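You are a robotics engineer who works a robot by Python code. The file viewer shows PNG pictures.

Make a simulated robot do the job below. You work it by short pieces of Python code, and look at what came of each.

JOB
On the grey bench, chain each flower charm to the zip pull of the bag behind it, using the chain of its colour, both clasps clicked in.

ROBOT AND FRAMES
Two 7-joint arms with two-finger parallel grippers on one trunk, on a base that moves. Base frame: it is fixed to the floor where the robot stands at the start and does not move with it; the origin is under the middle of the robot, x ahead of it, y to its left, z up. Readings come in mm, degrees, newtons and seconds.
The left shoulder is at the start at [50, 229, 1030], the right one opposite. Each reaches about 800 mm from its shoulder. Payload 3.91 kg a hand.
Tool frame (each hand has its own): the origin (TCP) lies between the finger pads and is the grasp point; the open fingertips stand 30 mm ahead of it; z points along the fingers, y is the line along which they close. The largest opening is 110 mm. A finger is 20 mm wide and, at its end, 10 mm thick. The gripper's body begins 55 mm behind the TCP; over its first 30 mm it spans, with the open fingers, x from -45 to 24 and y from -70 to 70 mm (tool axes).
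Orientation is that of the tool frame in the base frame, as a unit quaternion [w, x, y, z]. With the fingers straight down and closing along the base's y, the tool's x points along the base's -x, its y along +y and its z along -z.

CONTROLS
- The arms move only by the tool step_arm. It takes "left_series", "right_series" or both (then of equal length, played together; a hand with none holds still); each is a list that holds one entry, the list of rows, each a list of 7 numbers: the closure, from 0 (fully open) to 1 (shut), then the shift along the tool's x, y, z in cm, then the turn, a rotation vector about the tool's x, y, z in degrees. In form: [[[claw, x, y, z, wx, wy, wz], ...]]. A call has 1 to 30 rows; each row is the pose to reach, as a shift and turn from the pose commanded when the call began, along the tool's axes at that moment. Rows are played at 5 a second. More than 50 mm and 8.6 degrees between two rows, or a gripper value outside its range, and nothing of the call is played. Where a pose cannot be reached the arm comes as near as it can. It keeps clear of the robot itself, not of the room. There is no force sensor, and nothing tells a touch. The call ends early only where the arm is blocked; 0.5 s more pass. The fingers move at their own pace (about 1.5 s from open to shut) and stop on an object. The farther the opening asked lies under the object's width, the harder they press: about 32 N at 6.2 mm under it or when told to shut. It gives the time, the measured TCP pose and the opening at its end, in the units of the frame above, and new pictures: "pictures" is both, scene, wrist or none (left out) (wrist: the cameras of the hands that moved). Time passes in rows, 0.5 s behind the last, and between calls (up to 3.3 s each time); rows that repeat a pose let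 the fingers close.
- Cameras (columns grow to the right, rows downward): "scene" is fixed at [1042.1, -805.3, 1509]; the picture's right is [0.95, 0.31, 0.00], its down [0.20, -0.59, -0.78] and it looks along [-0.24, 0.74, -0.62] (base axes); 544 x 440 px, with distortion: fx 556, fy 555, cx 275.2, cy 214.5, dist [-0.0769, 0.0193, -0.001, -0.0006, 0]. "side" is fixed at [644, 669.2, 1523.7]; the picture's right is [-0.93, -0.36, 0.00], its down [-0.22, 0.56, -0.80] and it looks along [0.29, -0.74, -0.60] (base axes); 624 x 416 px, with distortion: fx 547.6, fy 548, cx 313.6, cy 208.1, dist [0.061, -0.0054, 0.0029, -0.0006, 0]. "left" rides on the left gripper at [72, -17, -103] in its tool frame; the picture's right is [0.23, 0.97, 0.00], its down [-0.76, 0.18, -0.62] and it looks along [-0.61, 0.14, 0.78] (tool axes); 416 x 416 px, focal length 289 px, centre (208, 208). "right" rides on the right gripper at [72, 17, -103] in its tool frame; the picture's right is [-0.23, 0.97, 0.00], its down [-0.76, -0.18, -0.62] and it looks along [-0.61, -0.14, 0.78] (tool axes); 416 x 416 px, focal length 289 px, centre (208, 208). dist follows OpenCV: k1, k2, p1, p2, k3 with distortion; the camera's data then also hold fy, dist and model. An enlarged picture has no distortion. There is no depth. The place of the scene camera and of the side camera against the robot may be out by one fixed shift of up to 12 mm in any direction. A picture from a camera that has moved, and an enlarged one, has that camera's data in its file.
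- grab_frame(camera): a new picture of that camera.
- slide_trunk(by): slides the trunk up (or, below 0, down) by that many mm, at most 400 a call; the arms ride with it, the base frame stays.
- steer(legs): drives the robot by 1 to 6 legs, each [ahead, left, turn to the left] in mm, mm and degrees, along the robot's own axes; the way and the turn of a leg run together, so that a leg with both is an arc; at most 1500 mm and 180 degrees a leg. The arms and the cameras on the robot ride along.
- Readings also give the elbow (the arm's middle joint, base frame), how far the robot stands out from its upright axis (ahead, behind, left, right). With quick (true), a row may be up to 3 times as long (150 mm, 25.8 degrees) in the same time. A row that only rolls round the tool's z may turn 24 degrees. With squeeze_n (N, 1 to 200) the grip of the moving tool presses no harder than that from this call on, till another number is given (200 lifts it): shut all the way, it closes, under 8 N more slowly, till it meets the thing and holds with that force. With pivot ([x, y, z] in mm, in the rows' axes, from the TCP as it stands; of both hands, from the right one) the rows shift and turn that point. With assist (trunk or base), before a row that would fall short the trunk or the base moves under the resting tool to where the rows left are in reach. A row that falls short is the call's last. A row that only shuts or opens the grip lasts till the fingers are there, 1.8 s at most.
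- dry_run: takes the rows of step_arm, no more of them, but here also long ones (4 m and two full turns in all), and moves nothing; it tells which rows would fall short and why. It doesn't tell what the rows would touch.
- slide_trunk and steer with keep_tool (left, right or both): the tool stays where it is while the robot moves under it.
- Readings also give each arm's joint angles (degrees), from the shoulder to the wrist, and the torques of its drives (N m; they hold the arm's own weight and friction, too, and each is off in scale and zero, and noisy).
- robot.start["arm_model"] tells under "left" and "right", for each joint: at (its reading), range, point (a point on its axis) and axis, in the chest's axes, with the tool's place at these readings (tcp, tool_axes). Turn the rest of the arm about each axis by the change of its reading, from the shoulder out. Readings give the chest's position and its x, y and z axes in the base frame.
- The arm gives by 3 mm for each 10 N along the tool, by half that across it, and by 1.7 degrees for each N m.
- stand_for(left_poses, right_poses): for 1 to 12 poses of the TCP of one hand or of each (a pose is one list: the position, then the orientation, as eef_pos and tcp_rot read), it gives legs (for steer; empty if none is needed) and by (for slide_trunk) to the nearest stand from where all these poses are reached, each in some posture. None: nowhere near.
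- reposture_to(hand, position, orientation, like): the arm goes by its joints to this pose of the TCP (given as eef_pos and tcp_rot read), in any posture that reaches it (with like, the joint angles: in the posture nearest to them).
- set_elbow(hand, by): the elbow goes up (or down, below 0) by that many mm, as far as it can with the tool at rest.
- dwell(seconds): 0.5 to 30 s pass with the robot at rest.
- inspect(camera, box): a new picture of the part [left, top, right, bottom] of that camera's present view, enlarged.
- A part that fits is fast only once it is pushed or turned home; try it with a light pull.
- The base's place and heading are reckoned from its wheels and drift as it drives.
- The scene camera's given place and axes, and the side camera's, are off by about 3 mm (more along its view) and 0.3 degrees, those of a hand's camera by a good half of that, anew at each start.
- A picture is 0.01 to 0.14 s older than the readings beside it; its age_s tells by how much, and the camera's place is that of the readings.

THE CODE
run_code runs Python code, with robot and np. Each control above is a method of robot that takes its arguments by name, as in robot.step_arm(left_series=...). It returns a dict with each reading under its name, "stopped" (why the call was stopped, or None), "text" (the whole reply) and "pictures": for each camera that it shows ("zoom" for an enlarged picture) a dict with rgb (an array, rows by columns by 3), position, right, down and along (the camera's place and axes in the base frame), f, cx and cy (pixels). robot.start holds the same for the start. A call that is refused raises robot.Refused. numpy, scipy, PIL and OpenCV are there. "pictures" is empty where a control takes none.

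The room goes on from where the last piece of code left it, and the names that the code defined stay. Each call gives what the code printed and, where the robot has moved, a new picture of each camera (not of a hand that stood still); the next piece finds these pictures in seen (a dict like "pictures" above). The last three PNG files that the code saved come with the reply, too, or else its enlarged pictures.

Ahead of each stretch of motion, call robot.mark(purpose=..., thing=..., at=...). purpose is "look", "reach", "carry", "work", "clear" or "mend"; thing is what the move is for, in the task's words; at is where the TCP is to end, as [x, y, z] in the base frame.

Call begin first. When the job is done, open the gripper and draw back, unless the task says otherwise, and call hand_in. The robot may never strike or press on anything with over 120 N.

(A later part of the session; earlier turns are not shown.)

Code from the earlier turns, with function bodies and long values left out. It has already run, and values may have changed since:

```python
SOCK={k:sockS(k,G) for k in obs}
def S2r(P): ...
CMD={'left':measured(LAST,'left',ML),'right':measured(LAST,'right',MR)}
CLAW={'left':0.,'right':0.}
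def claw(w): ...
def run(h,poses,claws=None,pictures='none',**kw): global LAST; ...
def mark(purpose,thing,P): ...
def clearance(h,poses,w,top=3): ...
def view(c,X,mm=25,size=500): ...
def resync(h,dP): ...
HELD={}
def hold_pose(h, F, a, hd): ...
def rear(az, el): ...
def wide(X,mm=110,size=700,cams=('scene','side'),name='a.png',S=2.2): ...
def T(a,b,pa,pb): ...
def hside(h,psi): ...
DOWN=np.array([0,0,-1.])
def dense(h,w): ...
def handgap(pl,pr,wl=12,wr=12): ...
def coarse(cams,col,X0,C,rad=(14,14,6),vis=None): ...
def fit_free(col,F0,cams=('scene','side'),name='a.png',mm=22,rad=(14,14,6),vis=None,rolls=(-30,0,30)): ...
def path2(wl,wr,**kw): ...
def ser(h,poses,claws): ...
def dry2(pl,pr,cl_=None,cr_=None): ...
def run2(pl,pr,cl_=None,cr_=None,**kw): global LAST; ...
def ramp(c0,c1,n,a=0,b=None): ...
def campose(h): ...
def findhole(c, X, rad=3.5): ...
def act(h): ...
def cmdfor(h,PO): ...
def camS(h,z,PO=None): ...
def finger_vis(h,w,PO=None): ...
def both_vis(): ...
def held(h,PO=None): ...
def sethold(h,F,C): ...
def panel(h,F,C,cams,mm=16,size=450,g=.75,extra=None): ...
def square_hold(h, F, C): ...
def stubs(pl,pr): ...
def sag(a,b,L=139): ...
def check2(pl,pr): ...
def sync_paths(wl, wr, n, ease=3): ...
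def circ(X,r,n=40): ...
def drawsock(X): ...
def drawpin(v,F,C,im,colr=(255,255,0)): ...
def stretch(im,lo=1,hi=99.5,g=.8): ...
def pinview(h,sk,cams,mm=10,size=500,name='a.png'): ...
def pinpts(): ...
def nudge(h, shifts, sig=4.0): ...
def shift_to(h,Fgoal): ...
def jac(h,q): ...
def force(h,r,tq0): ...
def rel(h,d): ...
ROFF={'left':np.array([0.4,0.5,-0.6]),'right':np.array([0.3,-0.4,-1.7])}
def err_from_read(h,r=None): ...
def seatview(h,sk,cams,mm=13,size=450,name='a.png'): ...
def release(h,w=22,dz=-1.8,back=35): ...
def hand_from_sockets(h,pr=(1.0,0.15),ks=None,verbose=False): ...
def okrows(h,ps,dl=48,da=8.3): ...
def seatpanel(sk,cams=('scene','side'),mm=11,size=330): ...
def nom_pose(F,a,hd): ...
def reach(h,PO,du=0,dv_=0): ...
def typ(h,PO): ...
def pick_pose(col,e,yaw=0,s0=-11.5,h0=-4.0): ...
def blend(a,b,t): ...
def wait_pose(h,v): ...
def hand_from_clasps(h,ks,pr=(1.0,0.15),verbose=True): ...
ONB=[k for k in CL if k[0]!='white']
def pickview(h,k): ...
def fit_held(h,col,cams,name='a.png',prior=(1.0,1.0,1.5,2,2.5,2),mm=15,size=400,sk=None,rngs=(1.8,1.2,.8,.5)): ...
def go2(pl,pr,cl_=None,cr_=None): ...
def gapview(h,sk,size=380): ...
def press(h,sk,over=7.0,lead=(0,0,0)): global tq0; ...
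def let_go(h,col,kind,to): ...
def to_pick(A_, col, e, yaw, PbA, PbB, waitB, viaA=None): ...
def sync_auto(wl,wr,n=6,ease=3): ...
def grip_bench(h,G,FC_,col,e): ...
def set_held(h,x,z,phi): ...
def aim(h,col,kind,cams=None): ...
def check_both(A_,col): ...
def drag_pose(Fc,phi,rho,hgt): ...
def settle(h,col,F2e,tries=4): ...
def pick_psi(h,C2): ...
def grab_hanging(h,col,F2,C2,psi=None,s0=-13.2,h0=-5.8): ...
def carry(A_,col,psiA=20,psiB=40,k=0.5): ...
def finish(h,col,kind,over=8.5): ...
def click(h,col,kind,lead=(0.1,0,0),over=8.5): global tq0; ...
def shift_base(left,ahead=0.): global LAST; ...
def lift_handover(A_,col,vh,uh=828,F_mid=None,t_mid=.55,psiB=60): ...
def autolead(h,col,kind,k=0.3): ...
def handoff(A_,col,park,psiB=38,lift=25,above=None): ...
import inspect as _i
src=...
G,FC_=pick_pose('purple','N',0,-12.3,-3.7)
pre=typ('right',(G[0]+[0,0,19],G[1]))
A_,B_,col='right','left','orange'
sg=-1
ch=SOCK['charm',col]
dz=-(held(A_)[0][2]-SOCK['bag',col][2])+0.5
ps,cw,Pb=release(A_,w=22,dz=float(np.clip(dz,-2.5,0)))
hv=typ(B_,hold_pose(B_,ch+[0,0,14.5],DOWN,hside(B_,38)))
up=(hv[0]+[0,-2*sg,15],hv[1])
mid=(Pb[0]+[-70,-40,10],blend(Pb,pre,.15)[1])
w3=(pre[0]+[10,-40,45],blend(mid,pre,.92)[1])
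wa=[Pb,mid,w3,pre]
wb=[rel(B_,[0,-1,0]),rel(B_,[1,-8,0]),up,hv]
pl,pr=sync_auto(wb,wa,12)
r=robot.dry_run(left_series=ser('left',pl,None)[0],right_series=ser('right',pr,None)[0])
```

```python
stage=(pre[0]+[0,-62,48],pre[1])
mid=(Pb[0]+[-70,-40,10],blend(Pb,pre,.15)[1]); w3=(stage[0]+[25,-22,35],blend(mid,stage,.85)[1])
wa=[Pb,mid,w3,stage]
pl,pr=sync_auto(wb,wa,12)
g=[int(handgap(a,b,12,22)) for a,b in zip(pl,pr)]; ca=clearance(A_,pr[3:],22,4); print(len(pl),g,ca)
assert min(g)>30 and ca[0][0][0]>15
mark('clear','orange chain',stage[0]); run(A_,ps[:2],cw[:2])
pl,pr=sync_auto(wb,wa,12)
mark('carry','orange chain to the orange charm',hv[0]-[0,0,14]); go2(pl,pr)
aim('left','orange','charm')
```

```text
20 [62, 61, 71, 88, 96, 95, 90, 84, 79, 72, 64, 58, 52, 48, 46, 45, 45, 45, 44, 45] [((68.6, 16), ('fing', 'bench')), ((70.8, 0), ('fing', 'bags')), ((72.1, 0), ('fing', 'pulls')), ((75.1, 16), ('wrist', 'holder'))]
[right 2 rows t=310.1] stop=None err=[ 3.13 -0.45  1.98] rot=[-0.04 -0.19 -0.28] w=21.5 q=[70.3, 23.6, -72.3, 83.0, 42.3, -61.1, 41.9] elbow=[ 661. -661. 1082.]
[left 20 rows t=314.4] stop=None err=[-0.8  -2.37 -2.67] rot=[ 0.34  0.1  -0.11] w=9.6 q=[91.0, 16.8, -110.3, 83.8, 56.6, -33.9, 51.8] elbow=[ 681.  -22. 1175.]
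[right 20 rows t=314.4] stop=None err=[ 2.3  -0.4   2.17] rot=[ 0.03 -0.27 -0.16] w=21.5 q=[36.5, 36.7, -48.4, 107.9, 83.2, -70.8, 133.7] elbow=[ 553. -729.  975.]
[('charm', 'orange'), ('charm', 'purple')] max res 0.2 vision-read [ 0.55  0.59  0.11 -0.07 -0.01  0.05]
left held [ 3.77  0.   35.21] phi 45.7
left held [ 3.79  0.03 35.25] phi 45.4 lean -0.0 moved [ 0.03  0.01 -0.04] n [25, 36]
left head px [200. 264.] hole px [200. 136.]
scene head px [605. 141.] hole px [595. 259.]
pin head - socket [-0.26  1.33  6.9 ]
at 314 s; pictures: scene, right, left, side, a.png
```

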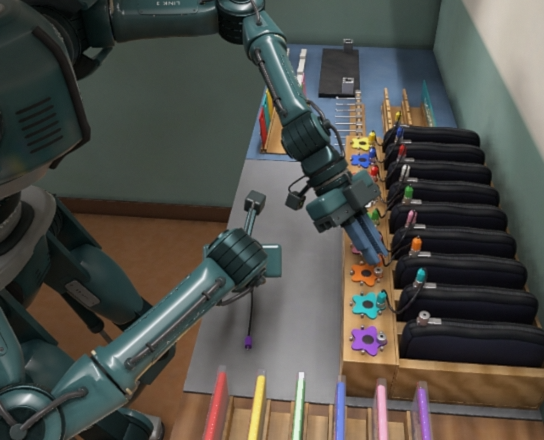

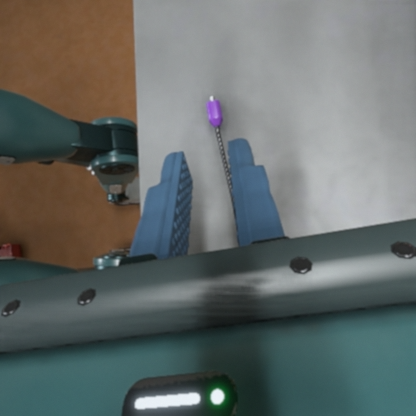

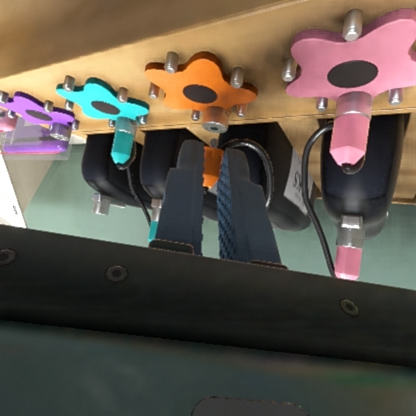

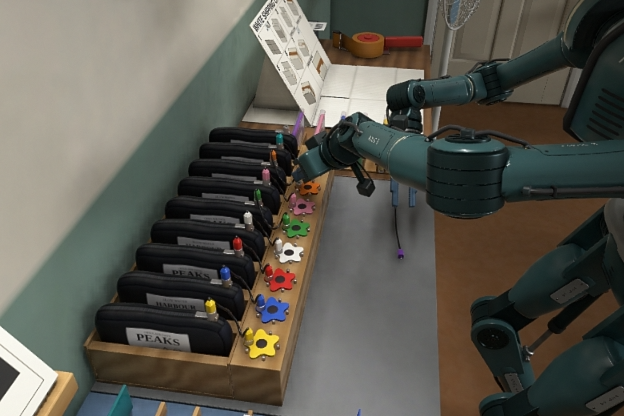

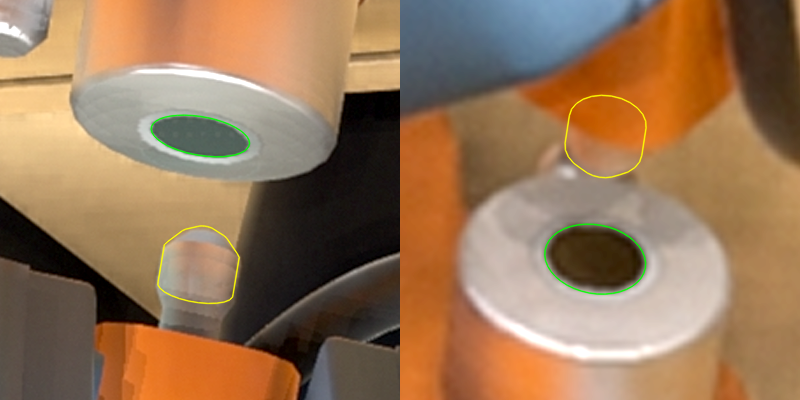

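```python
click('left','orange','charm',lead=autolead('left','orange','charm'))
```

```text
[left 5 rows t=315.7] stop=None err=[-1.06 -0.48 -0.32] rot=[ 0.09 -0.07 -0.26] w=9.6 q=[89.7, 16.6, -110.2, 83.1, 55.3, -33.3, 52.1] elbow=[ 685.  -26. 1169.]
entry: give [-0.48  1.28  2.26] face [-0.52  1.51  4.57]
[left 5 rows t=316.9] stop=None err=[ 0.06 -1.95  5.79] rot=[-0.1  -0.55 -0.08] w=9.6 q=[88.7, 16.6, -109.9, 82.8, 53.3, -33.1, 53.1] elbow=[ 681.  -27. 1162.]
pressed: give [0.59 0.32 8.34] face [0.83 0.51 0.16] force [-1.8   2.13 11.16]
[left 4 rows t=317.9] stop=None err=[ 0.61 -1.13 -1.69] rot=[ 0.27  0.07 -0.14] w=9.6 q=[90.4, 16.3, -111.2, 83.0, 55.6, -32.9, 52.7] elbow=[ 681.  -29. 1168.]
pulled: face [0.44 1.12 2.55]
at 318 s; pictures: scene, left, side, a.png
```

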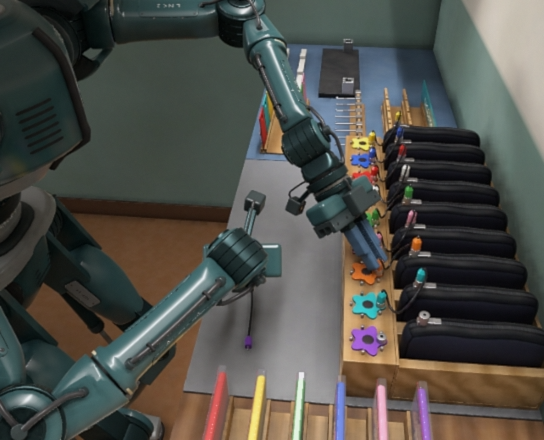

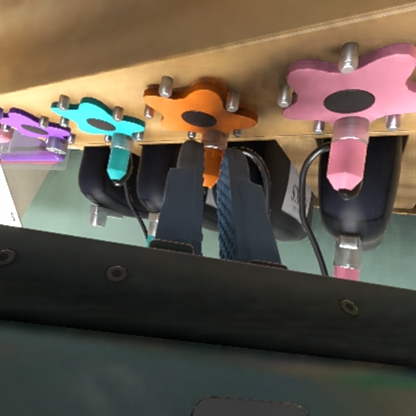

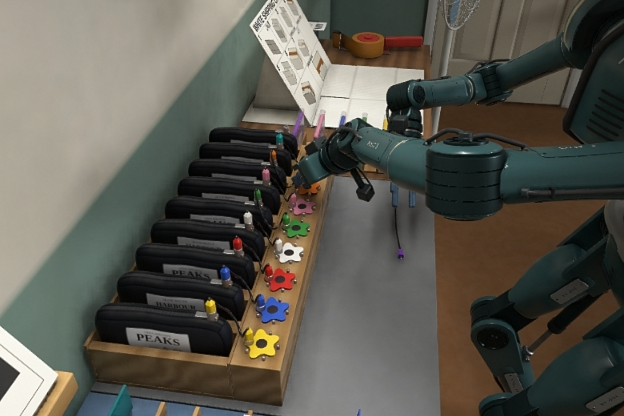

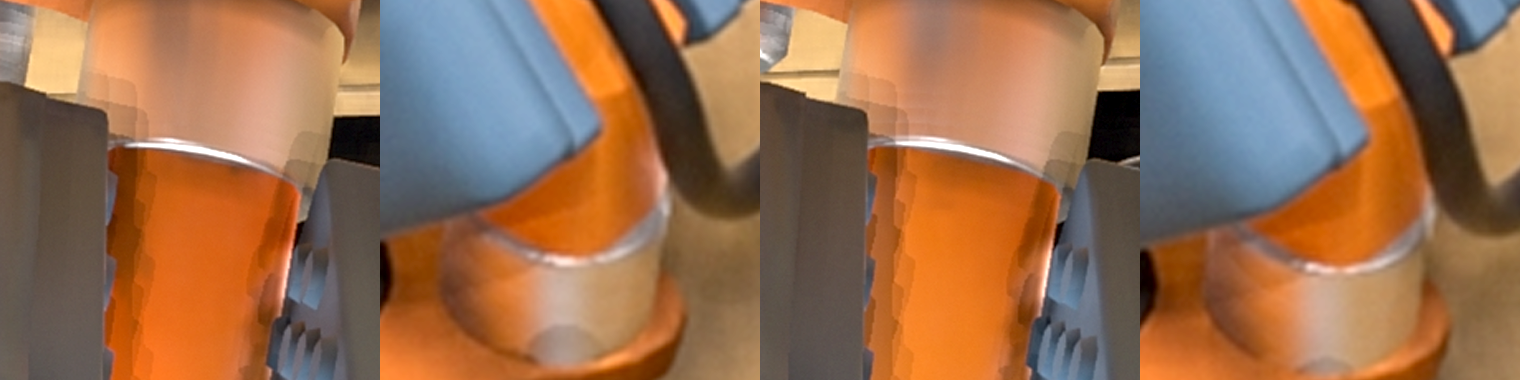

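```python
for F_ in ([850,-300,935],[850,-270,935],[840,-240,935],[860,-300,960]):
  for psi in (55,70):
    w=nom_pose(F_,DOWN,hside('left',psi))
    print(F_,psi,np.round(w[0]),handgap(w,pre,30,22),handgap(w,G,30,22),handgap(w,(G[0]+[10,-40,70],G[1]),30,22),clearance('left',[w],30,1))
```

```text
[850, -300, 935] 55 [ 836. -279.  960.] 22.0 34.1 52.2 [((50.2, 0), ('fing', 'charms'))]
[850, -300, 935] 70 [ 841. -276.  960.] 38.7 48.5 64.4 [((46.4, 0), ('fing', 'charms'))]
[850, -270, 935] 55 [ 836. -249.  960.] 45.9 55.7 80.0 [((50.2, 0), ('fing', 'charms'))]
[850, -270, 935] 70 [ 841. -246.  960.] 62.6 60.4 92.0 [((46.4, 0), ('fing', 'charms'))]
[840, -240, 935] 55 [ 826. -219.  960.] 71.2 68.2 104.1 [((57.7, 0), ('fing', 'shelf'))]
[840, -240, 935] 70 [ 831. -216.  960.] 78.8 74.5 108.7 [((53.5, 0), ('fing', 'charms'))]
[860, -300, 960] 55 [ 846. -279.  985.] 37.6 50.1 47.2 [((65.5, 0), ('fing', 'charms'))]
[860, -300, 960] 70 [ 851. -276.  985.] 56.5 57.8 66.5 [((63.6, 0), ('fing', 'charms'))]
at 318 s; pictures: none, as the robot has not moved
```

```python
waitB=nom_pose([850,-285,945],DOWN,hside('left',62))
Pb=let_go('left','orange','charm',waitB[0])
mb=blend(Pb,waitB,.5); mb=(mb[0]+[0,4,10],mb[1])
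wl=[Pb,mb,waitB]; wr=[blend(CMD['right'],pre,.03),blend(CMD['right'],pre,.45),pre]
pl,pr=sync_auto(wl,wr,8)
g=[int(handgap(a,b,30,22)) for a,b in zip(pl,pr)]; print(len(pl),g,clearance('left',pl[2:],30,2),clearance('right',pr,22,2)); assert min(g)>30
n=len(pl); mark('reach','purple chain',G[0]); go2(pl,pr,ramp(CLAW['left'],claw(30),n,4),None)
hand_from_clasps('right',ONB); pickview('right',('purple','N'))
```

```text
[left 2 rows t=318.5] stop=None err=[ 0.74 -2.26 -1.85] rot=[ 0.3   0.11 -0.09] w=20.8 q=[90.1, 16.1, -111.2, 82.7, 55.4, -32.9, 52.8] elbow=[ 682.  -27. 1168.]
8 [42, 49, 44, 47, 44, 43, 46, 47] [((38.3, 0), ('fing', 'charms')), ((41.2, 0), ('fing', 'bags'))] [((20.6, 7), ('fing', 'bench')), ((55.9, 7), ('bulge', 'bench'))]
[left 8 rows t=320.7] stop=None err=[-0.41 -3.44 -2.2 ] rot=[ 0.29 -0.03  0.02] w=29.5 q=[101.8, 39.5, -119.1, 105.0, 93.5, -22.2, 0.0] elbow=[ 625.   88. 1218.]
[right 8 rows t=320.7] stop=None err=[2.47 0.19 0.33] rot=[-0.11 -0.31 -0.06] w=21.5 q=[35.8, 26.8, -55.3, 99.7, 74.9, -65.4, 133.9] elbow=[ 560. -678.  953.]
[('purple', 'N')] vision-read [ 1.    0.48  0.07  0.01 -0.02 -0.01] ERR [ 2.9   0.87 -0.06 -0.1  -0.32 -0.06]
at 321 s; pictures: scene, right, left, side, a.png
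```

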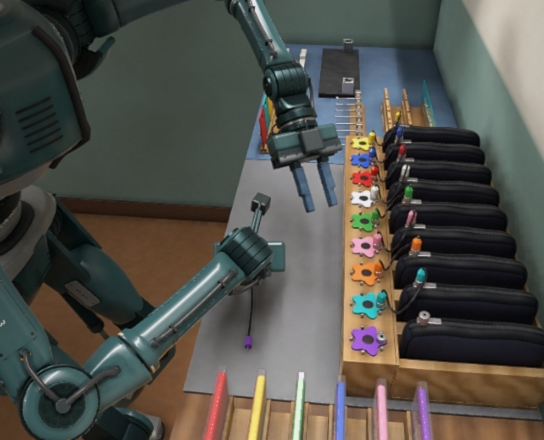

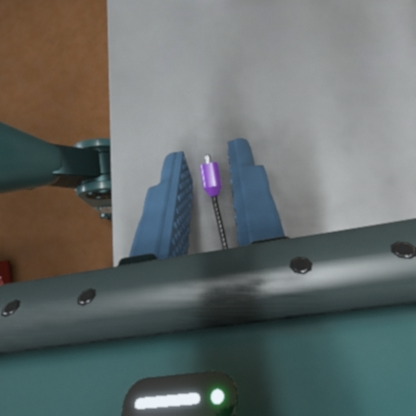

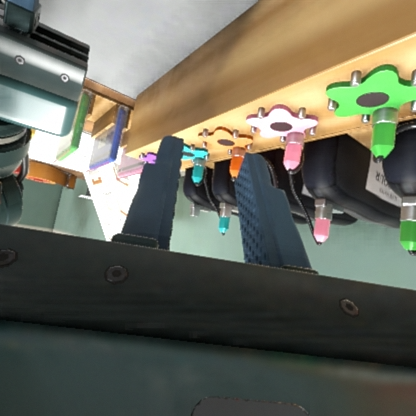

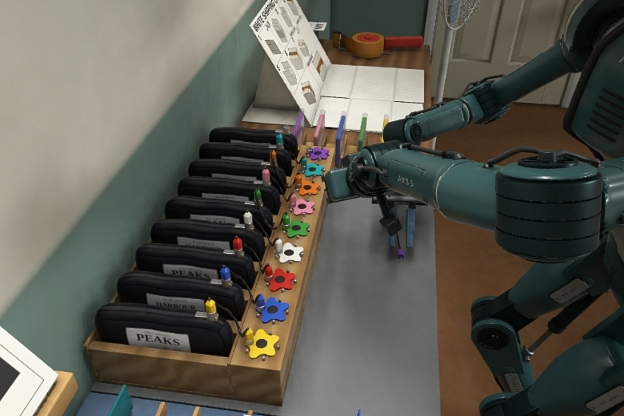

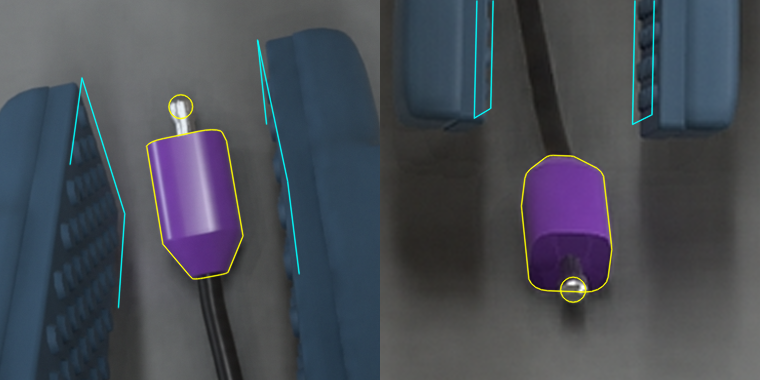

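```python
ROFF['right']=ROFF['right']+np.array([1.0,1.2,-0.8])
hand_from_clasps('right',ONB); pickview('right',('purple','N'))
import shutil; shutil.copy('a.png','b.png')
grip_bench('right',G,FC_,'purple','N')
```

```text
[('purple', 'N')] vision-read [-0.06 -0.56  0.27 -0.01 -0.   -0.  ] ERR [ 2.84  1.03 -0.65 -0.11 -0.31 -0.06]
[right 5 rows t=321.9] stop=None err=[ 3.03 -0.09 -0.32] rot=[-0.14 -0.23 -0.08] w=21.5 q=[34.1, 26.7, -55.8, 97.9, 74.5, -63.8, 131.6] elbow=[ 553. -679.  947.]
before closing [ 1.65 -0.56 35.58] corner above bench 1.0
[right 1 rows t=322.7] stop=None err=[ 3.35 -0.03  0.09] rot=[-0.05 -0.34 -0.15] w=9.7 q=[34.2, 26.7, -55.8, 97.9, 74.5, -63.8, 131.6] elbow=[ 553. -679.  947.]
right held [ 1.65  0.   35.39] phi 45.1
right held [ 1.62 -0.73 35.45] phi 45.9 lean -0.0 moved [-0.73 -0.06 -0.07] n [14, 47]
at 323 s; pictures: scene, right, side, b.png, a.png
```

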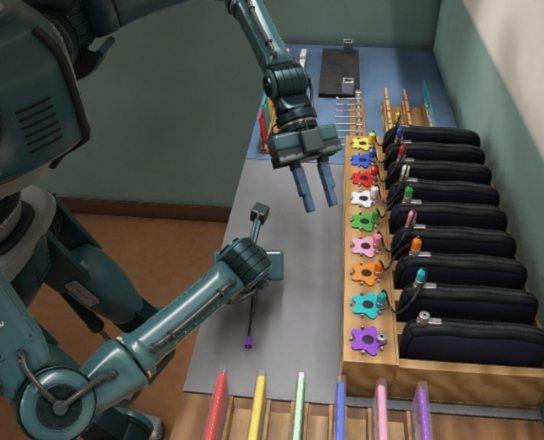

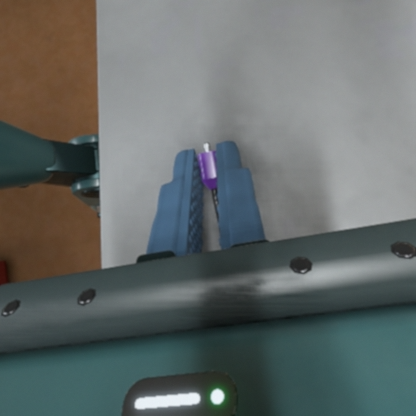

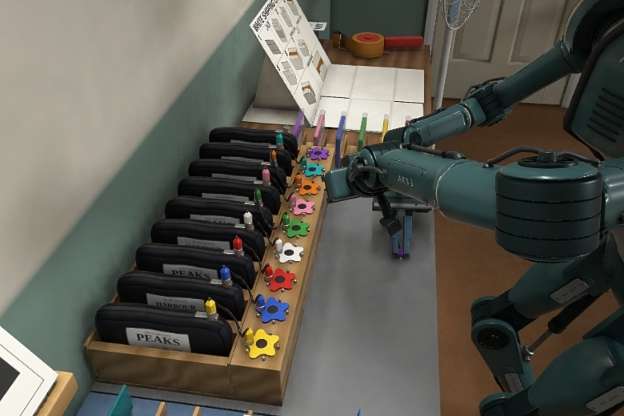

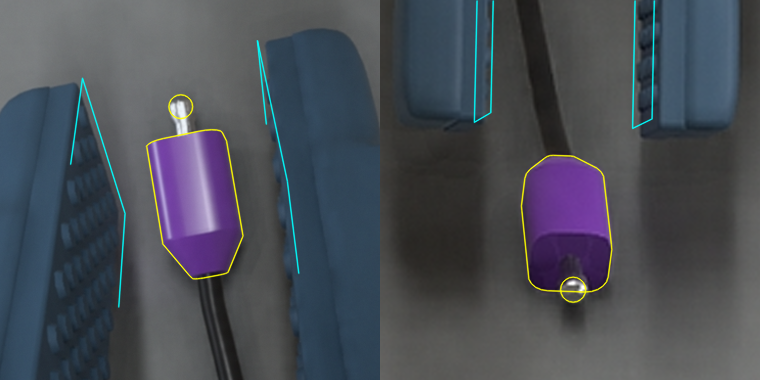

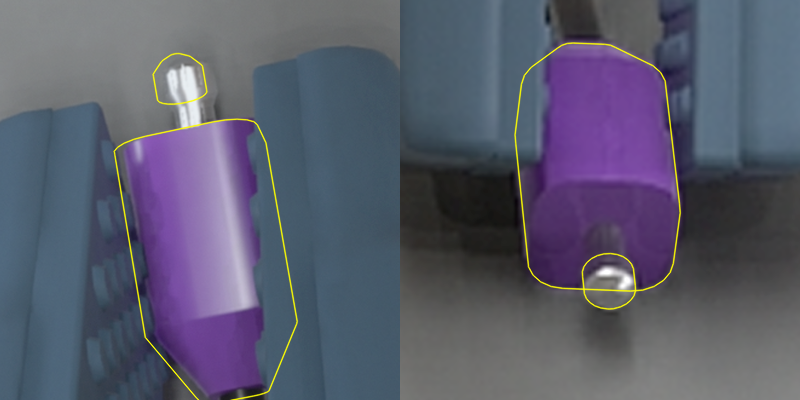

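```python
ROFF['left']=ROFF['left']+np.array([0.3,0.6,0])
pl,pr,F2e,H,Gb=lift_handover('right','purple',-450,uh=824,F_mid=[785,-412,958],t_mid=.6)
print([np.round(held('right',p)[0]).astype(int).tolist() for p in pr]); print(F2e)
print([int(handgap(a,b,30,12)) for a,b in zip(pl,pr)])
r=robot.dry_run(left_series=ser('left',pl,None)[0],right_series=ser('right',pr,None)[0]); print(r['text'][:600])
if 'every row is in reach' in r['text']:
    mark('carry','purple chain',H[0]); r=go2(pl,pr)
```

```text
right held [ 1.62  0.   35.45] phi 45.9
20 gap 40.2 [((41.5, 0), ('fing', 'bench')), ((80.7, 0), ('bulge', 'bench'))] [((38.4, 14), ('fing', 'shelf')), ((44.3, 19), ('fing', 'bench'))]
[[725, -289, 814], [724, -293, 830], [724, -302, 848], [726, -314, 868], [731, -327, 886], [737, -341, 902], [744, -355, 915], [753, -368, 926], [761, -381, 936], [770, -393, 945], [779, -404, 952], [786, -413, 959], [793, -422, 965], [800, -429, 971], [806, -436, 976], [812, -442, 980], [817, -446, 983], [821, -448, 984], [823, -449, 985], [824, -450, 985]]
[ 832.94 -445.18  845.4 ]
[54, 46, 40, 48, 56, 62, 63, 68, 67, 69, 72, 77, 79, 82, 75, 68, 63, 62, 62, 63]
every row is in reach
[left 20 rows t=327.0] stop=None err=[ 0.29 -1.76 -4.27] rot=[0.37 0.06 0.06] w=29.5 q=[80.3, 19.2, -110.2, 96.4, 46.3, -29.1, 42.9] elbow=[ 673.  -11. 1122.]
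[right 20 rows t=327.0] stop=None err=[ 1.97 -0.55  1.66] rot=[ 0.07 -0.4  -0.59] w=9.8 q=[69.3, 42.1, -62.0, 113.7, 66.5, -88.9, 35.2] elbow=[ 616. -752. 1098.]
at 327 s; pictures: scene, right, left, side
```

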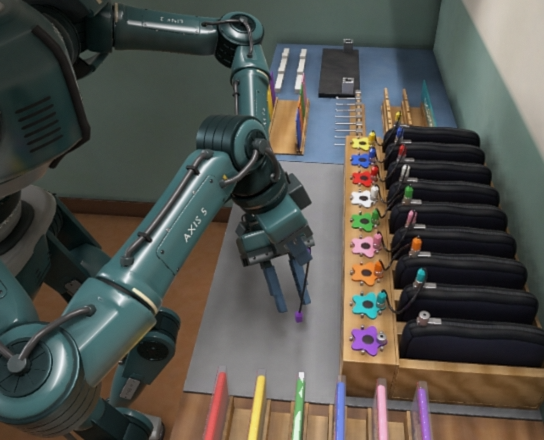

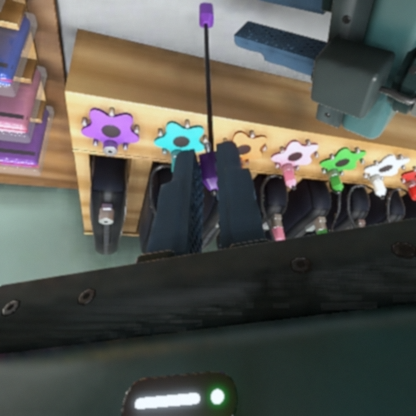

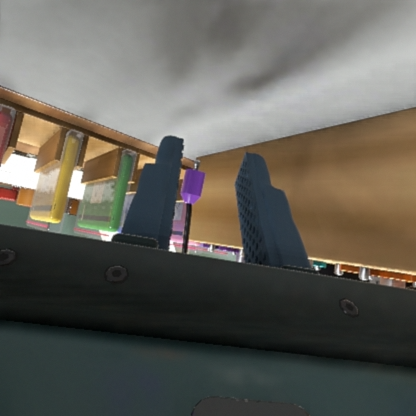

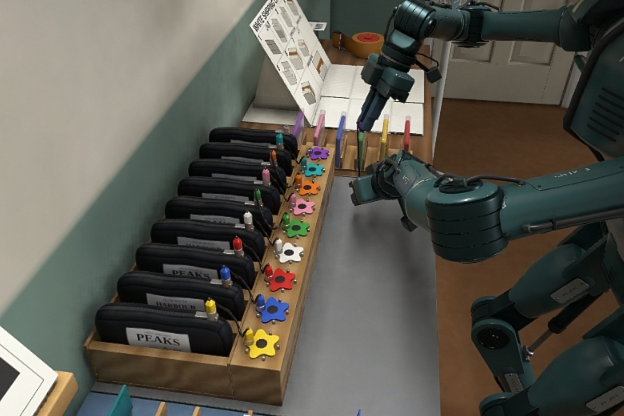

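```python
hand_from_sockets('right',verbose=True); hand_from_clasps('left',ONB,verbose=False)
cams=('scene','left','right')
robot.dwell(seconds=1.5)
F2,C2=fit_free('purple',F2e,cams=cams,vis=both_vis())
for i in range(3):
    Fp,Cp=F2,C2; robot.dwell(seconds=0.5); F2,C2=fit_free('purple',F2,cams=cams,vis=both_vis(),rad=(8,8,2))
    if np.linalg.norm(F2-Fp)<0.7: break
print(F2,C2,pick_psi('left',C2))
```

```text
[('charm', 'purple'), ('bag', 'purple')] max res 0.7 vision-read [-0.3   1.13  0.72 -0.05 -0.04  0.14]
free clasp [ 834.8  -443.5   847.52] axis [-0.08 -0.02 -1.  ] face az 6.1 score 139
free clasp [ 834.86 -443.54  847.53] axis [-0.08 -0.02 -1.  ] face az 8.3 score 135
[ 834.86 -443.54  847.53] [[ 0.99  0.15 -0.08]
 [ 0.14 -0.99 -0.02]
 [-0.08  0.01 -1.  ]] 81.68208586104348
at 332 s; pictures: scene, side, a.png
```

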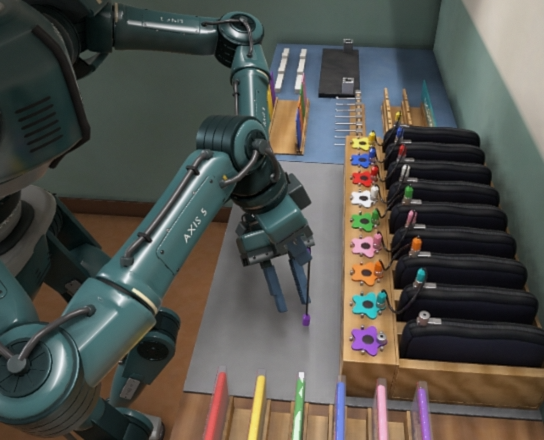

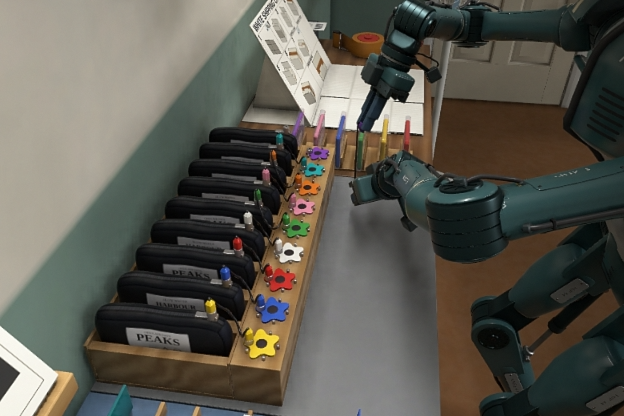

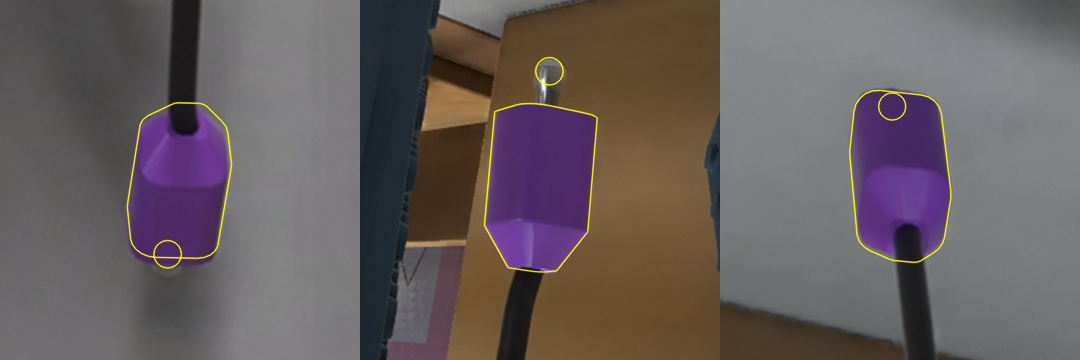

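```python
if grab_hanging('left','purple',F2,C2,s0=-13.6,h0=-5.7): check_both('right','purple')
```

```text
psi 81.68208586104348 gap 37.4 [((17.9, 4), ('body', 'shelf'))]
[left 6 rows t=334.2] stop=None err=[-1.09 -1.43 -1.42] rot=[0.22 0.24 0.08] w=25.8 q=[81.6, 13.6, -109.1, 78.5, 111.2, -25.6, -33.6] elbow=[ 683.  -42. 1125.]
free clasp [ 834.63 -443.91  847.42] axis [-0.07 -0.02 -1.  ] face az 2.9 score 129
before closing [ 4.39  1.08 38.35] moved [-0.23 -0.37 -0.11]
correct [ 0.2  -1.39 -1.38]
[left 3 rows t=336.3] stop=None err=[-0.26 -2.2  -1.9 ] rot=[0.2  0.14 0.24] w=9.6 q=[81.3, 13.2, -108.9, 77.9, 111.0, -25.6, -33.6] elbow=[ 683.  -46. 1124.]
left held [ 4.56  0.   35.13] phi 45.2
left held [ 4.96  0.   34.66] phi 46.6 lean -0.1 moved [-0.09  0.61  0.04] n [25, 42, 19]
at 337 s; pictures: scene, left, side, a.png
```

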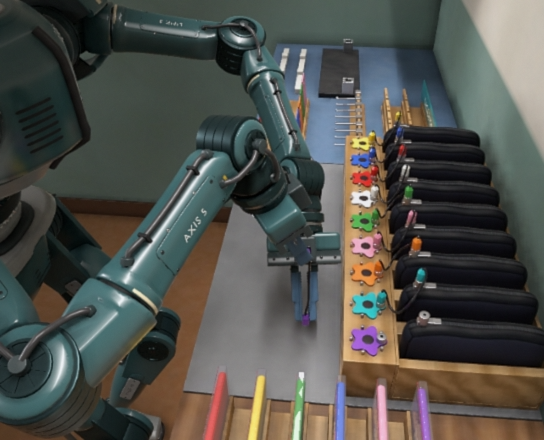

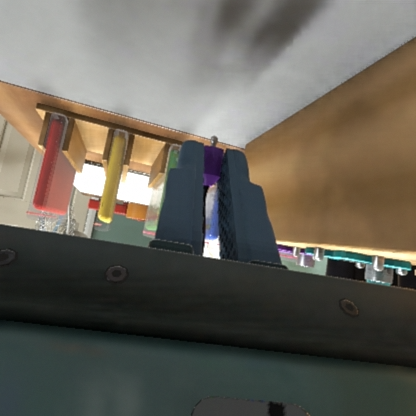

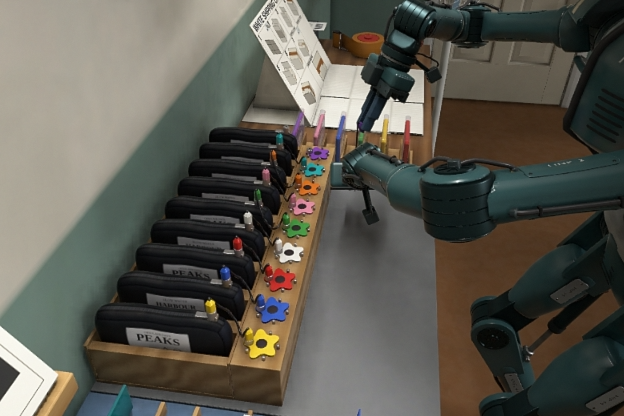

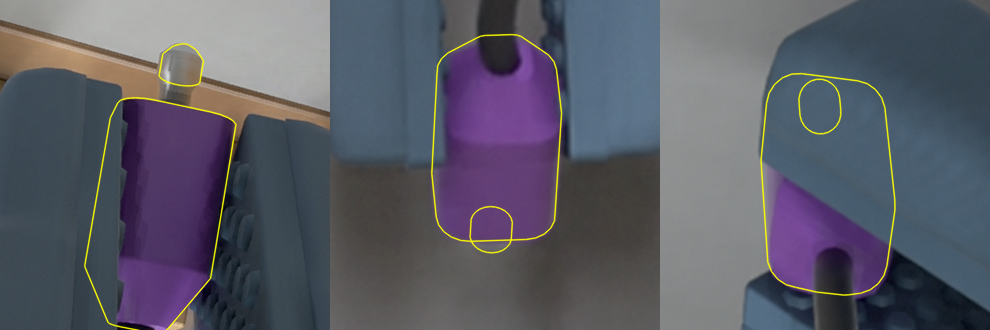

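```python
carry('right','purple',psiA=20,psiB=40)
```

```text
right held [ 1.62  0.   35.45] phi 45.9
left held [ 4.96  0.   34.66] phi 46.6
rows 14 gap 42.4 span [131 126 118 108 102  99 100 103 106 111 114 115 113 113] [((19.1, 0), ('body', 'shelf'))] [((11.6, 13), ('fing', 'pulls'))]
[left 14 rows t=339.8] stop=None err=[-0.29 -2.53 -1.5 ] rot=[ 0.34 -0.06 -0.18] w=9.6 q=[95.8, 11.4, -112.3, 83.1, 59.7, -33.5, 54.3] elbow=[ 686.  -53. 1202.]
[right 14 rows t=339.8] stop=None err=[ 1.12 -0.99 -0.55] rot=[-0.01 -0.34 -0.34] w=9.7 q=[62.3, 40.3, -59.3, 89.8, 49.8, -58.6, 26.1] elbow=[ 611. -741. 1071.]
[('bag', 'purple')] max res 0.1 vision-read [ 0.11  1.04  0.96  0.01 -0.01  0.01]
right held [ 1.62  0.   35.45] phi 45.9
right held [ 1.85  0.16 34.84] phi 45.8 lean -0.0 moved [-0.62 -0.05  0.26] n [24, 30]
right head px [225. 278.] hole px [175. 121.]
side head px [584. 136.] hole px [616. 264.]
left head px [1004.  281.] hole px [996. 120.]
pin head - socket [1.11 1.44 7.91]
at 340 s; pictures: scene, right, left, side, a.png
```

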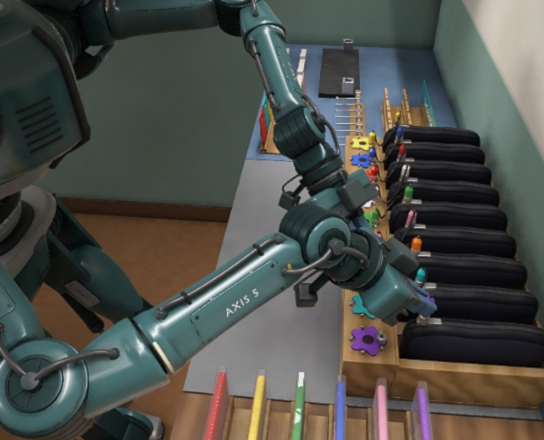

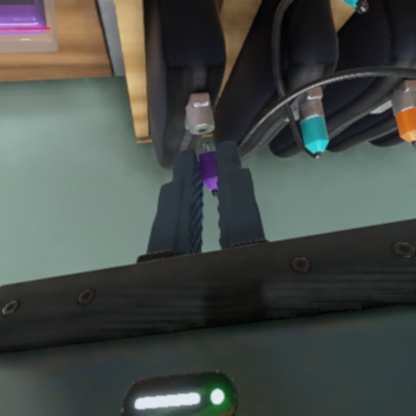

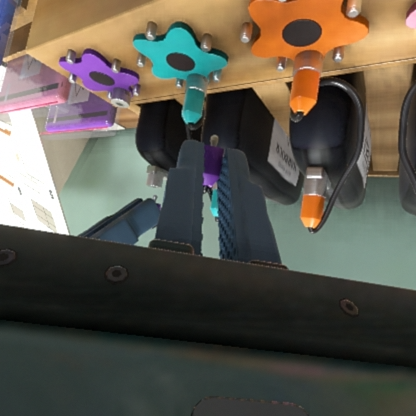

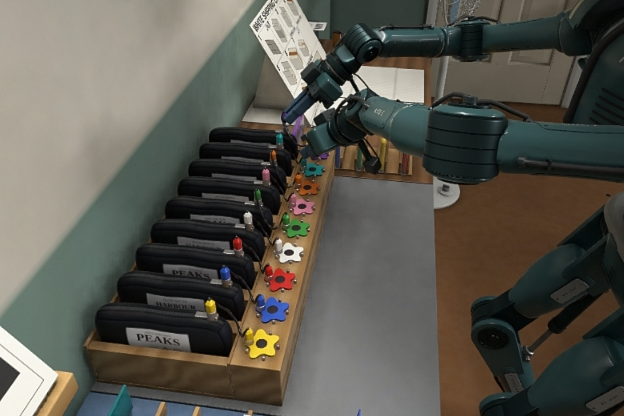

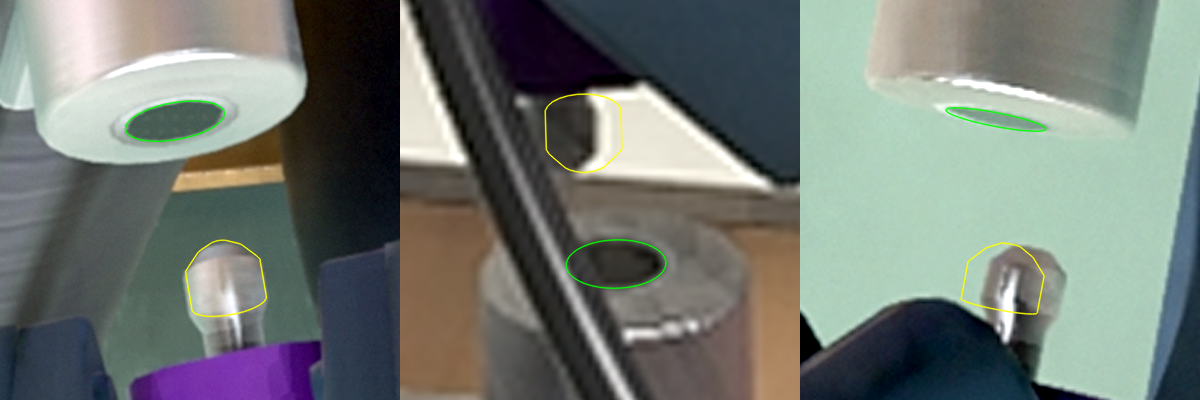

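```python
nudge('right',{'right':(1,2),'side':(-24,0),'left':(18,2)})
print(HELD['right'][0])
pinview('right',SOCK['bag','purple'],('right','side','left'),size=400)
```

```text
nudge [ 1.11  0.21 -0.13] [-1.14  2.67  1.46  2.7   0.4   0.21]
[ 1.17 -0.01 35.74]
right head px [225. 281.] hole px [175. 119.]
side head px [572. 137.] hole px [627. 263.]
left head px [1013.  282.] hole px [987. 118.]
pin head - socket [2.21 1.65 7.78]
at 340 s; pictures: a.png
```

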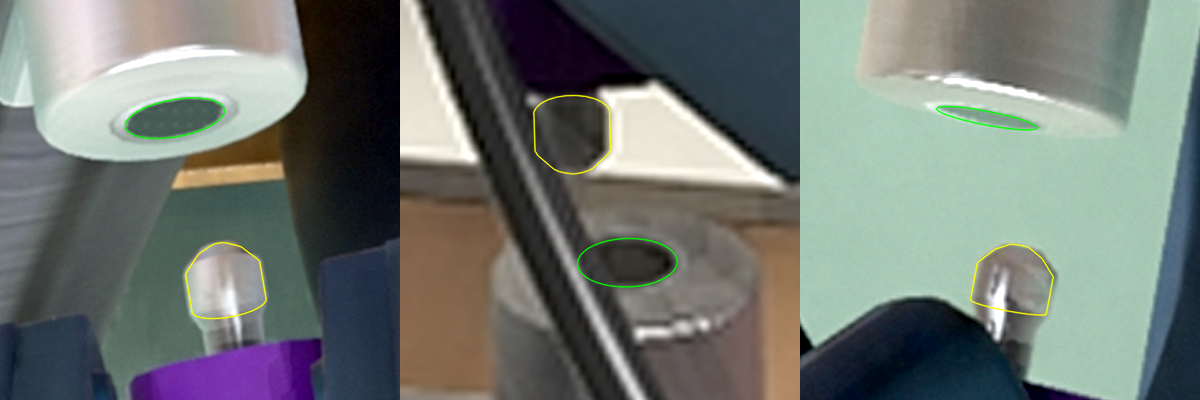

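```python
click('right','purple','bag',lead=autolead('right','purple','bag',k=.2))
```

```text
[right 5 rows t=341.2] stop=None err=[ 1.03 -0.96  2.53] rot=[ 0.11 -0.65 -0.28] w=9.7 q=[61.1, 40.7, -59.4, 90.2, 49.0, -57.4, 26.4] elbow=[ 607. -749. 1069.]
entry: give [ 0.11 -0.14  2.59] face [0.66 0.26 4.92]
[right 5 rows t=342.3] stop=None err=[ 0.37 -1.76  7.52] rot=[ 0.29 -1.09 -0.22] w=9.7 q=[60.2, 40.8, -59.4, 90.1, 48.2, -56.2, 26.5] elbow=[ 605. -745. 1064.]
pressed: give [-0.77 -0.52  7.65] face [-0.02 -0.02 -0.51] force [ 9.14  2.71 10.19]
[right 4 rows t=344.0] stop=None err=[ 0.92 -1.89  2.07] rot=[ 0.   -0.3  -0.35] w=9.7 q=[61.0, 40.7, -59.2, 90.2, 49.1, -57.8, 26.3] elbow=[ 609. -748. 1064.]
pulled: face [ 0.36 -0.48  4.09]
at 344 s; pictures: scene, right, side, a.png
```

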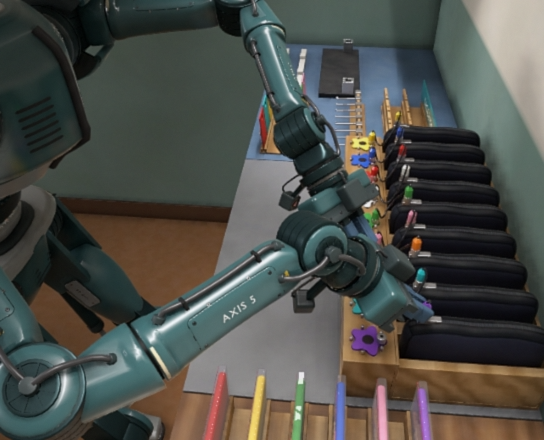

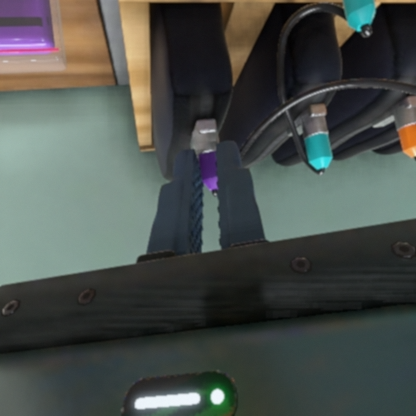

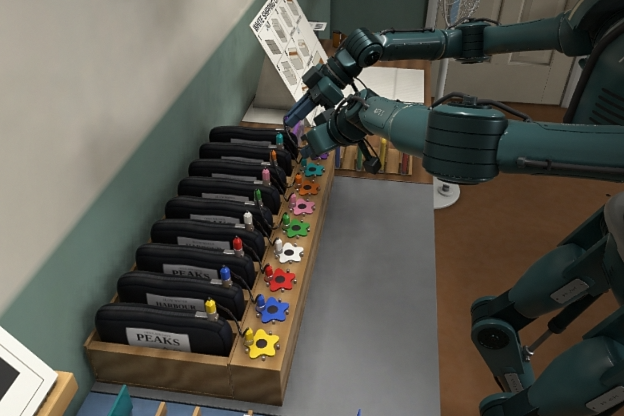

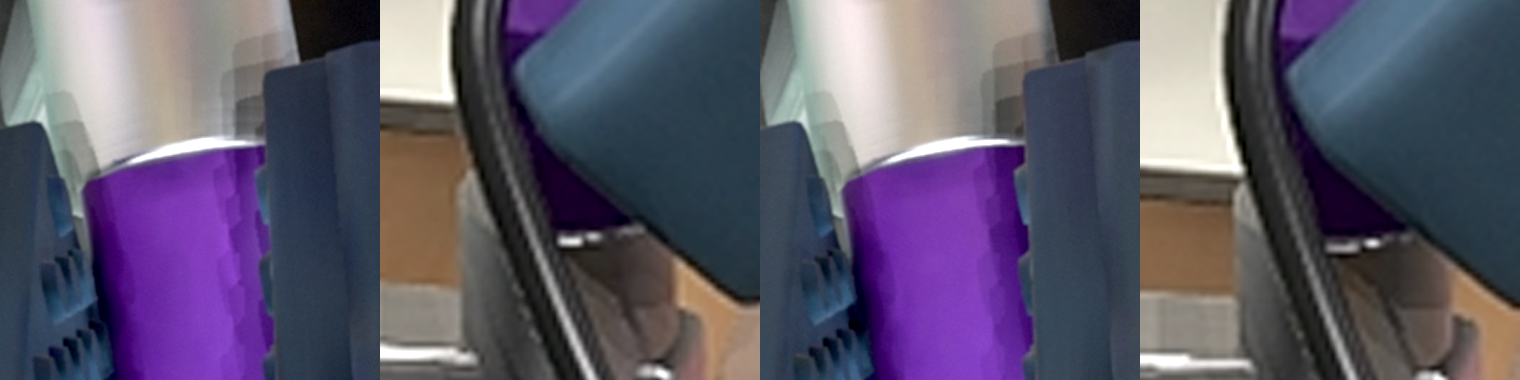

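```python
A_,B_,col='right','left','purple'; sg=-1; ch=SOCK['charm',col]
park=nom_pose([790,-590,1015],DOWN,hside('right',35))
ps,cw,Pb=release(A_,w=22,dz=-3.4)
hv=typ(B_,hold_pose(B_,ch+[0,0,14.5],DOWN,hside(B_,38))); up=(hv[0]+[0,2,15],hv[1])
mid=(Pb[0]+[-55,-35,25],blend(Pb,park,.3)[1]); w3=blend(mid,park,.7)
wa=[Pb,mid,w3,park]; wb=[rel(B_,[0,-3,0]),rel(B_,[2,-25,0]),up,hv]
pl,pr=sync_auto(wb,wa,12)
g=[int(handgap(a,b,12,110 if i>5 else 30)) for i,(a,b) in enumerate(zip(pl,pr))]; ca=clearance(A_,pr[4:],110,3); print(len(pl),g,ca,clearance(B_,pl,10,2))
r=robot.dry_run(left_series=ser('left',pl,None)[0],right_series=ser('right',pr,None)[0]); print(r['text'][:300])
assert min(g)>25 and ca[0][0][0]>15 and 'every row is in reach' in r['text']
mark('clear','purple chain',park[0]); run(A_,ps[:2],cw[:2])
pl,pr=sync_auto(wb,wa,12)
mark('carry','purple chain to the purple charm',hv[0]-[0,0,14]); go2(pl,pr,None,ramp(CLAW['right'],0.,len(pl),4))
aim('left','purple','charm')
```

```text
12 [62, 60, 59, 67, 79, 73, 26, 33, 48, 69, 83, 87] [((89.2, 0), ('fing', 'holder')), ((95.4, 0), ('fing', 'bags')), ((98.1, 0), ('fing', 'charms'))] [((15.8, 9), ('fing', 'bags')), ((19.2, 11), ('fing', 'charms'))]
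every row is in reach
[right 2 rows t=345.2] stop=None err=[ 1.57 -1.61  0.32] rot=[ 0.06 -0.33 -0.3 ] w=21.8 q=[60.5, 40.6, -59.3, 90.0, 48.7, -57.2, 26.3] elbow=[ 606. -746. 1064.]
[left 12 rows t=348.1] stop=None err=[ 0.13 -1.27 -4.67] rot=[0.4  0.22 0.01] w=9.6 q=[88.5, -6.5, -110.5, 62.2, 60.8, -35.2, 53.3] elbow=[ 685. -151. 1165.]
[right 12 rows t=348.1] stop=None err=[-0.35  0.17  0.21] rot=[ 0.21 -0.1  -0.31] w=110.1 q=[51.1, 87.0, -51.2, 128.8, 81.9, -46.3, 9.5] elbow=[ 418. -866. 1168.]
[('charm', 'purple')] max res 0.0 vision-read [-0.2  -0.14 -0.26 -0.    0.   -0.  ]
left held [ 4.96  0.   34.66] phi 46.6
left held [ 5.27 -0.01 34.34] phi 46.9 lean -0.1 moved [-0.36  0.27  0.  ] n [25, 27]
left head px [211. 243.] hole px [190. 157.]
scene head px [599. 150.] hole px [601. 250.]
pin head - socket [-0.54  2.37  4.82]
at 348 s; pictures: scene, right, left, side, a.png
```

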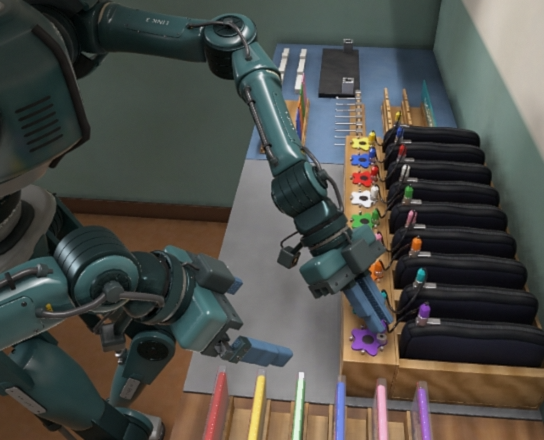

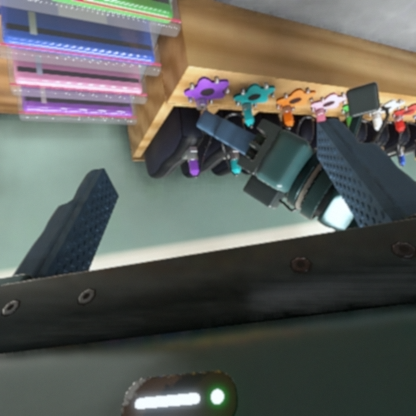

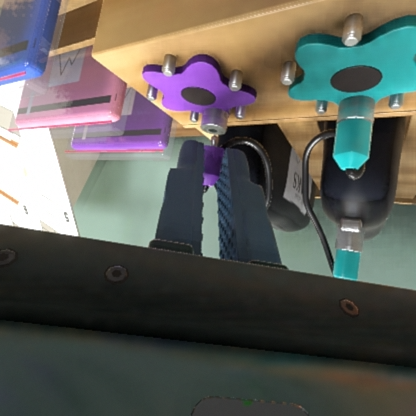

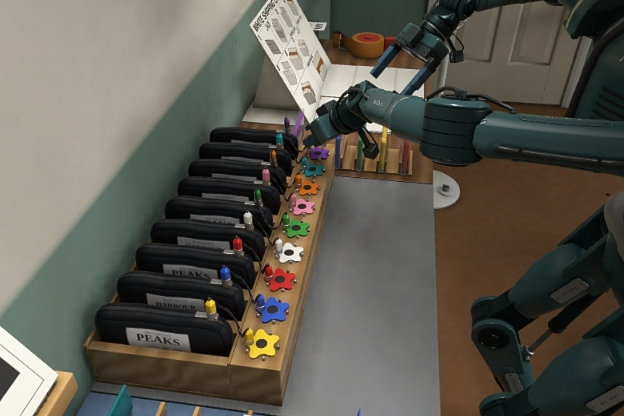

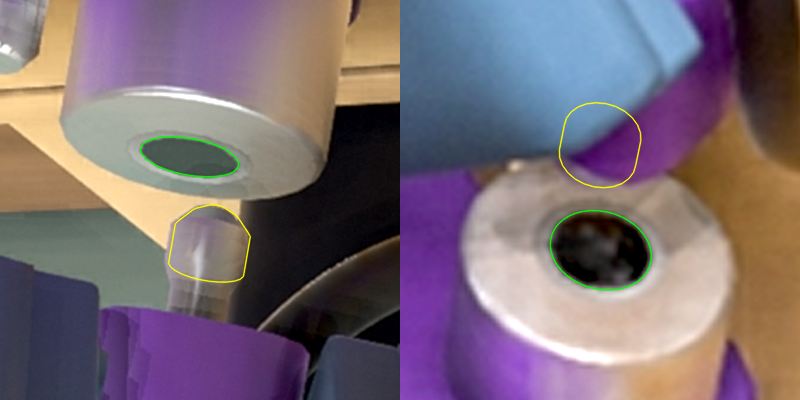

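```python
hand_from_sockets('right',verbose=True)
sk=SOCK['charm','purple']
fit_held('left','purple',('left','scene','right'),name='b.png',prior=(1.0,0.4,1.0,0.4,0.6,1),sk=sk)
pinview('left',sk,('left','scene','right'),size=400)
```

```text
[('charm', 'purple')] max res 0.2 vision-read [-0.18  1.02  0.42  0.06 -0.02  0.06]
left held [ 5.28 -0.02 34.37] phi 47.2 lean -0.1 moved [ 0.01 -0.02 -0.03] n [25, 26, 0]
left head px [210. 243.] hole px [190. 158.]
scene head px [599. 150.] hole px [601. 250.]
right head px [1031.  244.] hole px [969. 156.]
pin head - socket [-0.56  2.36  4.79]
at 348 s; pictures: b.png, a.png
```

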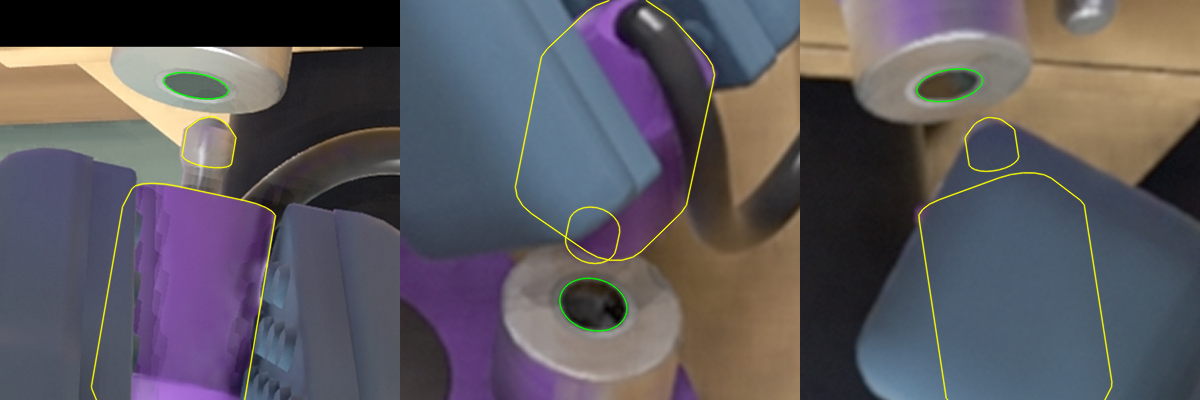

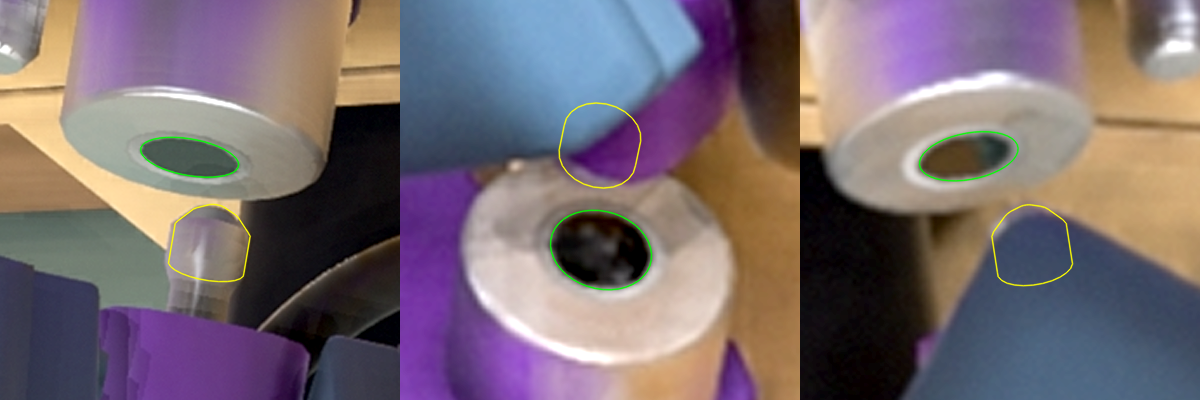

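```python
src=_i.getsource(click).replace("(z0-1.5,9.5,7.0,4.5,2.2)","(z0,z0-1,7.3,4.6,2.2)").replace("def click(","def click2(")
exec(src)
click2('left','purple','charm',lead=autolead('left','purple','charm',k=.1))
```

```text
[left 5 rows t=349.5] stop=None err=[-0.13 -0.83 -1.2 ] rot=[ 0.38  0.08 -0.14] w=9.6 q=[88.9, -7.3, -111.9, 61.4, 61.4, -34.2, 53.8] elbow=[ 688. -153. 1164.]
entry: give [-0.48  0.08  3.03] face [-0.48  0.27  5.27]
[left 5 rows t=350.5] stop=None err=[-0.75 -0.79  3.22] rot=[ 0.01 -0.43 -0.1 ] w=9.6 q=[87.8, -7.4, -112.0, 61.1, 59.1, -33.5, 55.2] elbow=[ 689. -154. 1158.]
pressed: give [-1.18  0.44  7.7 ] face [-0.93  0.47 -0.52] force [-2.88  2.64 14.18]
[left 4 rows t=351.6] stop=None err=[ 0.05 -1.07 -3.16] rot=[ 0.3   0.12 -0.05] w=9.6 q=[88.3, -7.3, -111.5, 61.2, 60.7, -34.3, 53.9] elbow=[ 684. -155. 1159.]
pulled: face [-0.16  0.13  2.73]
at 352 s; pictures: scene, left, side, a.png
```

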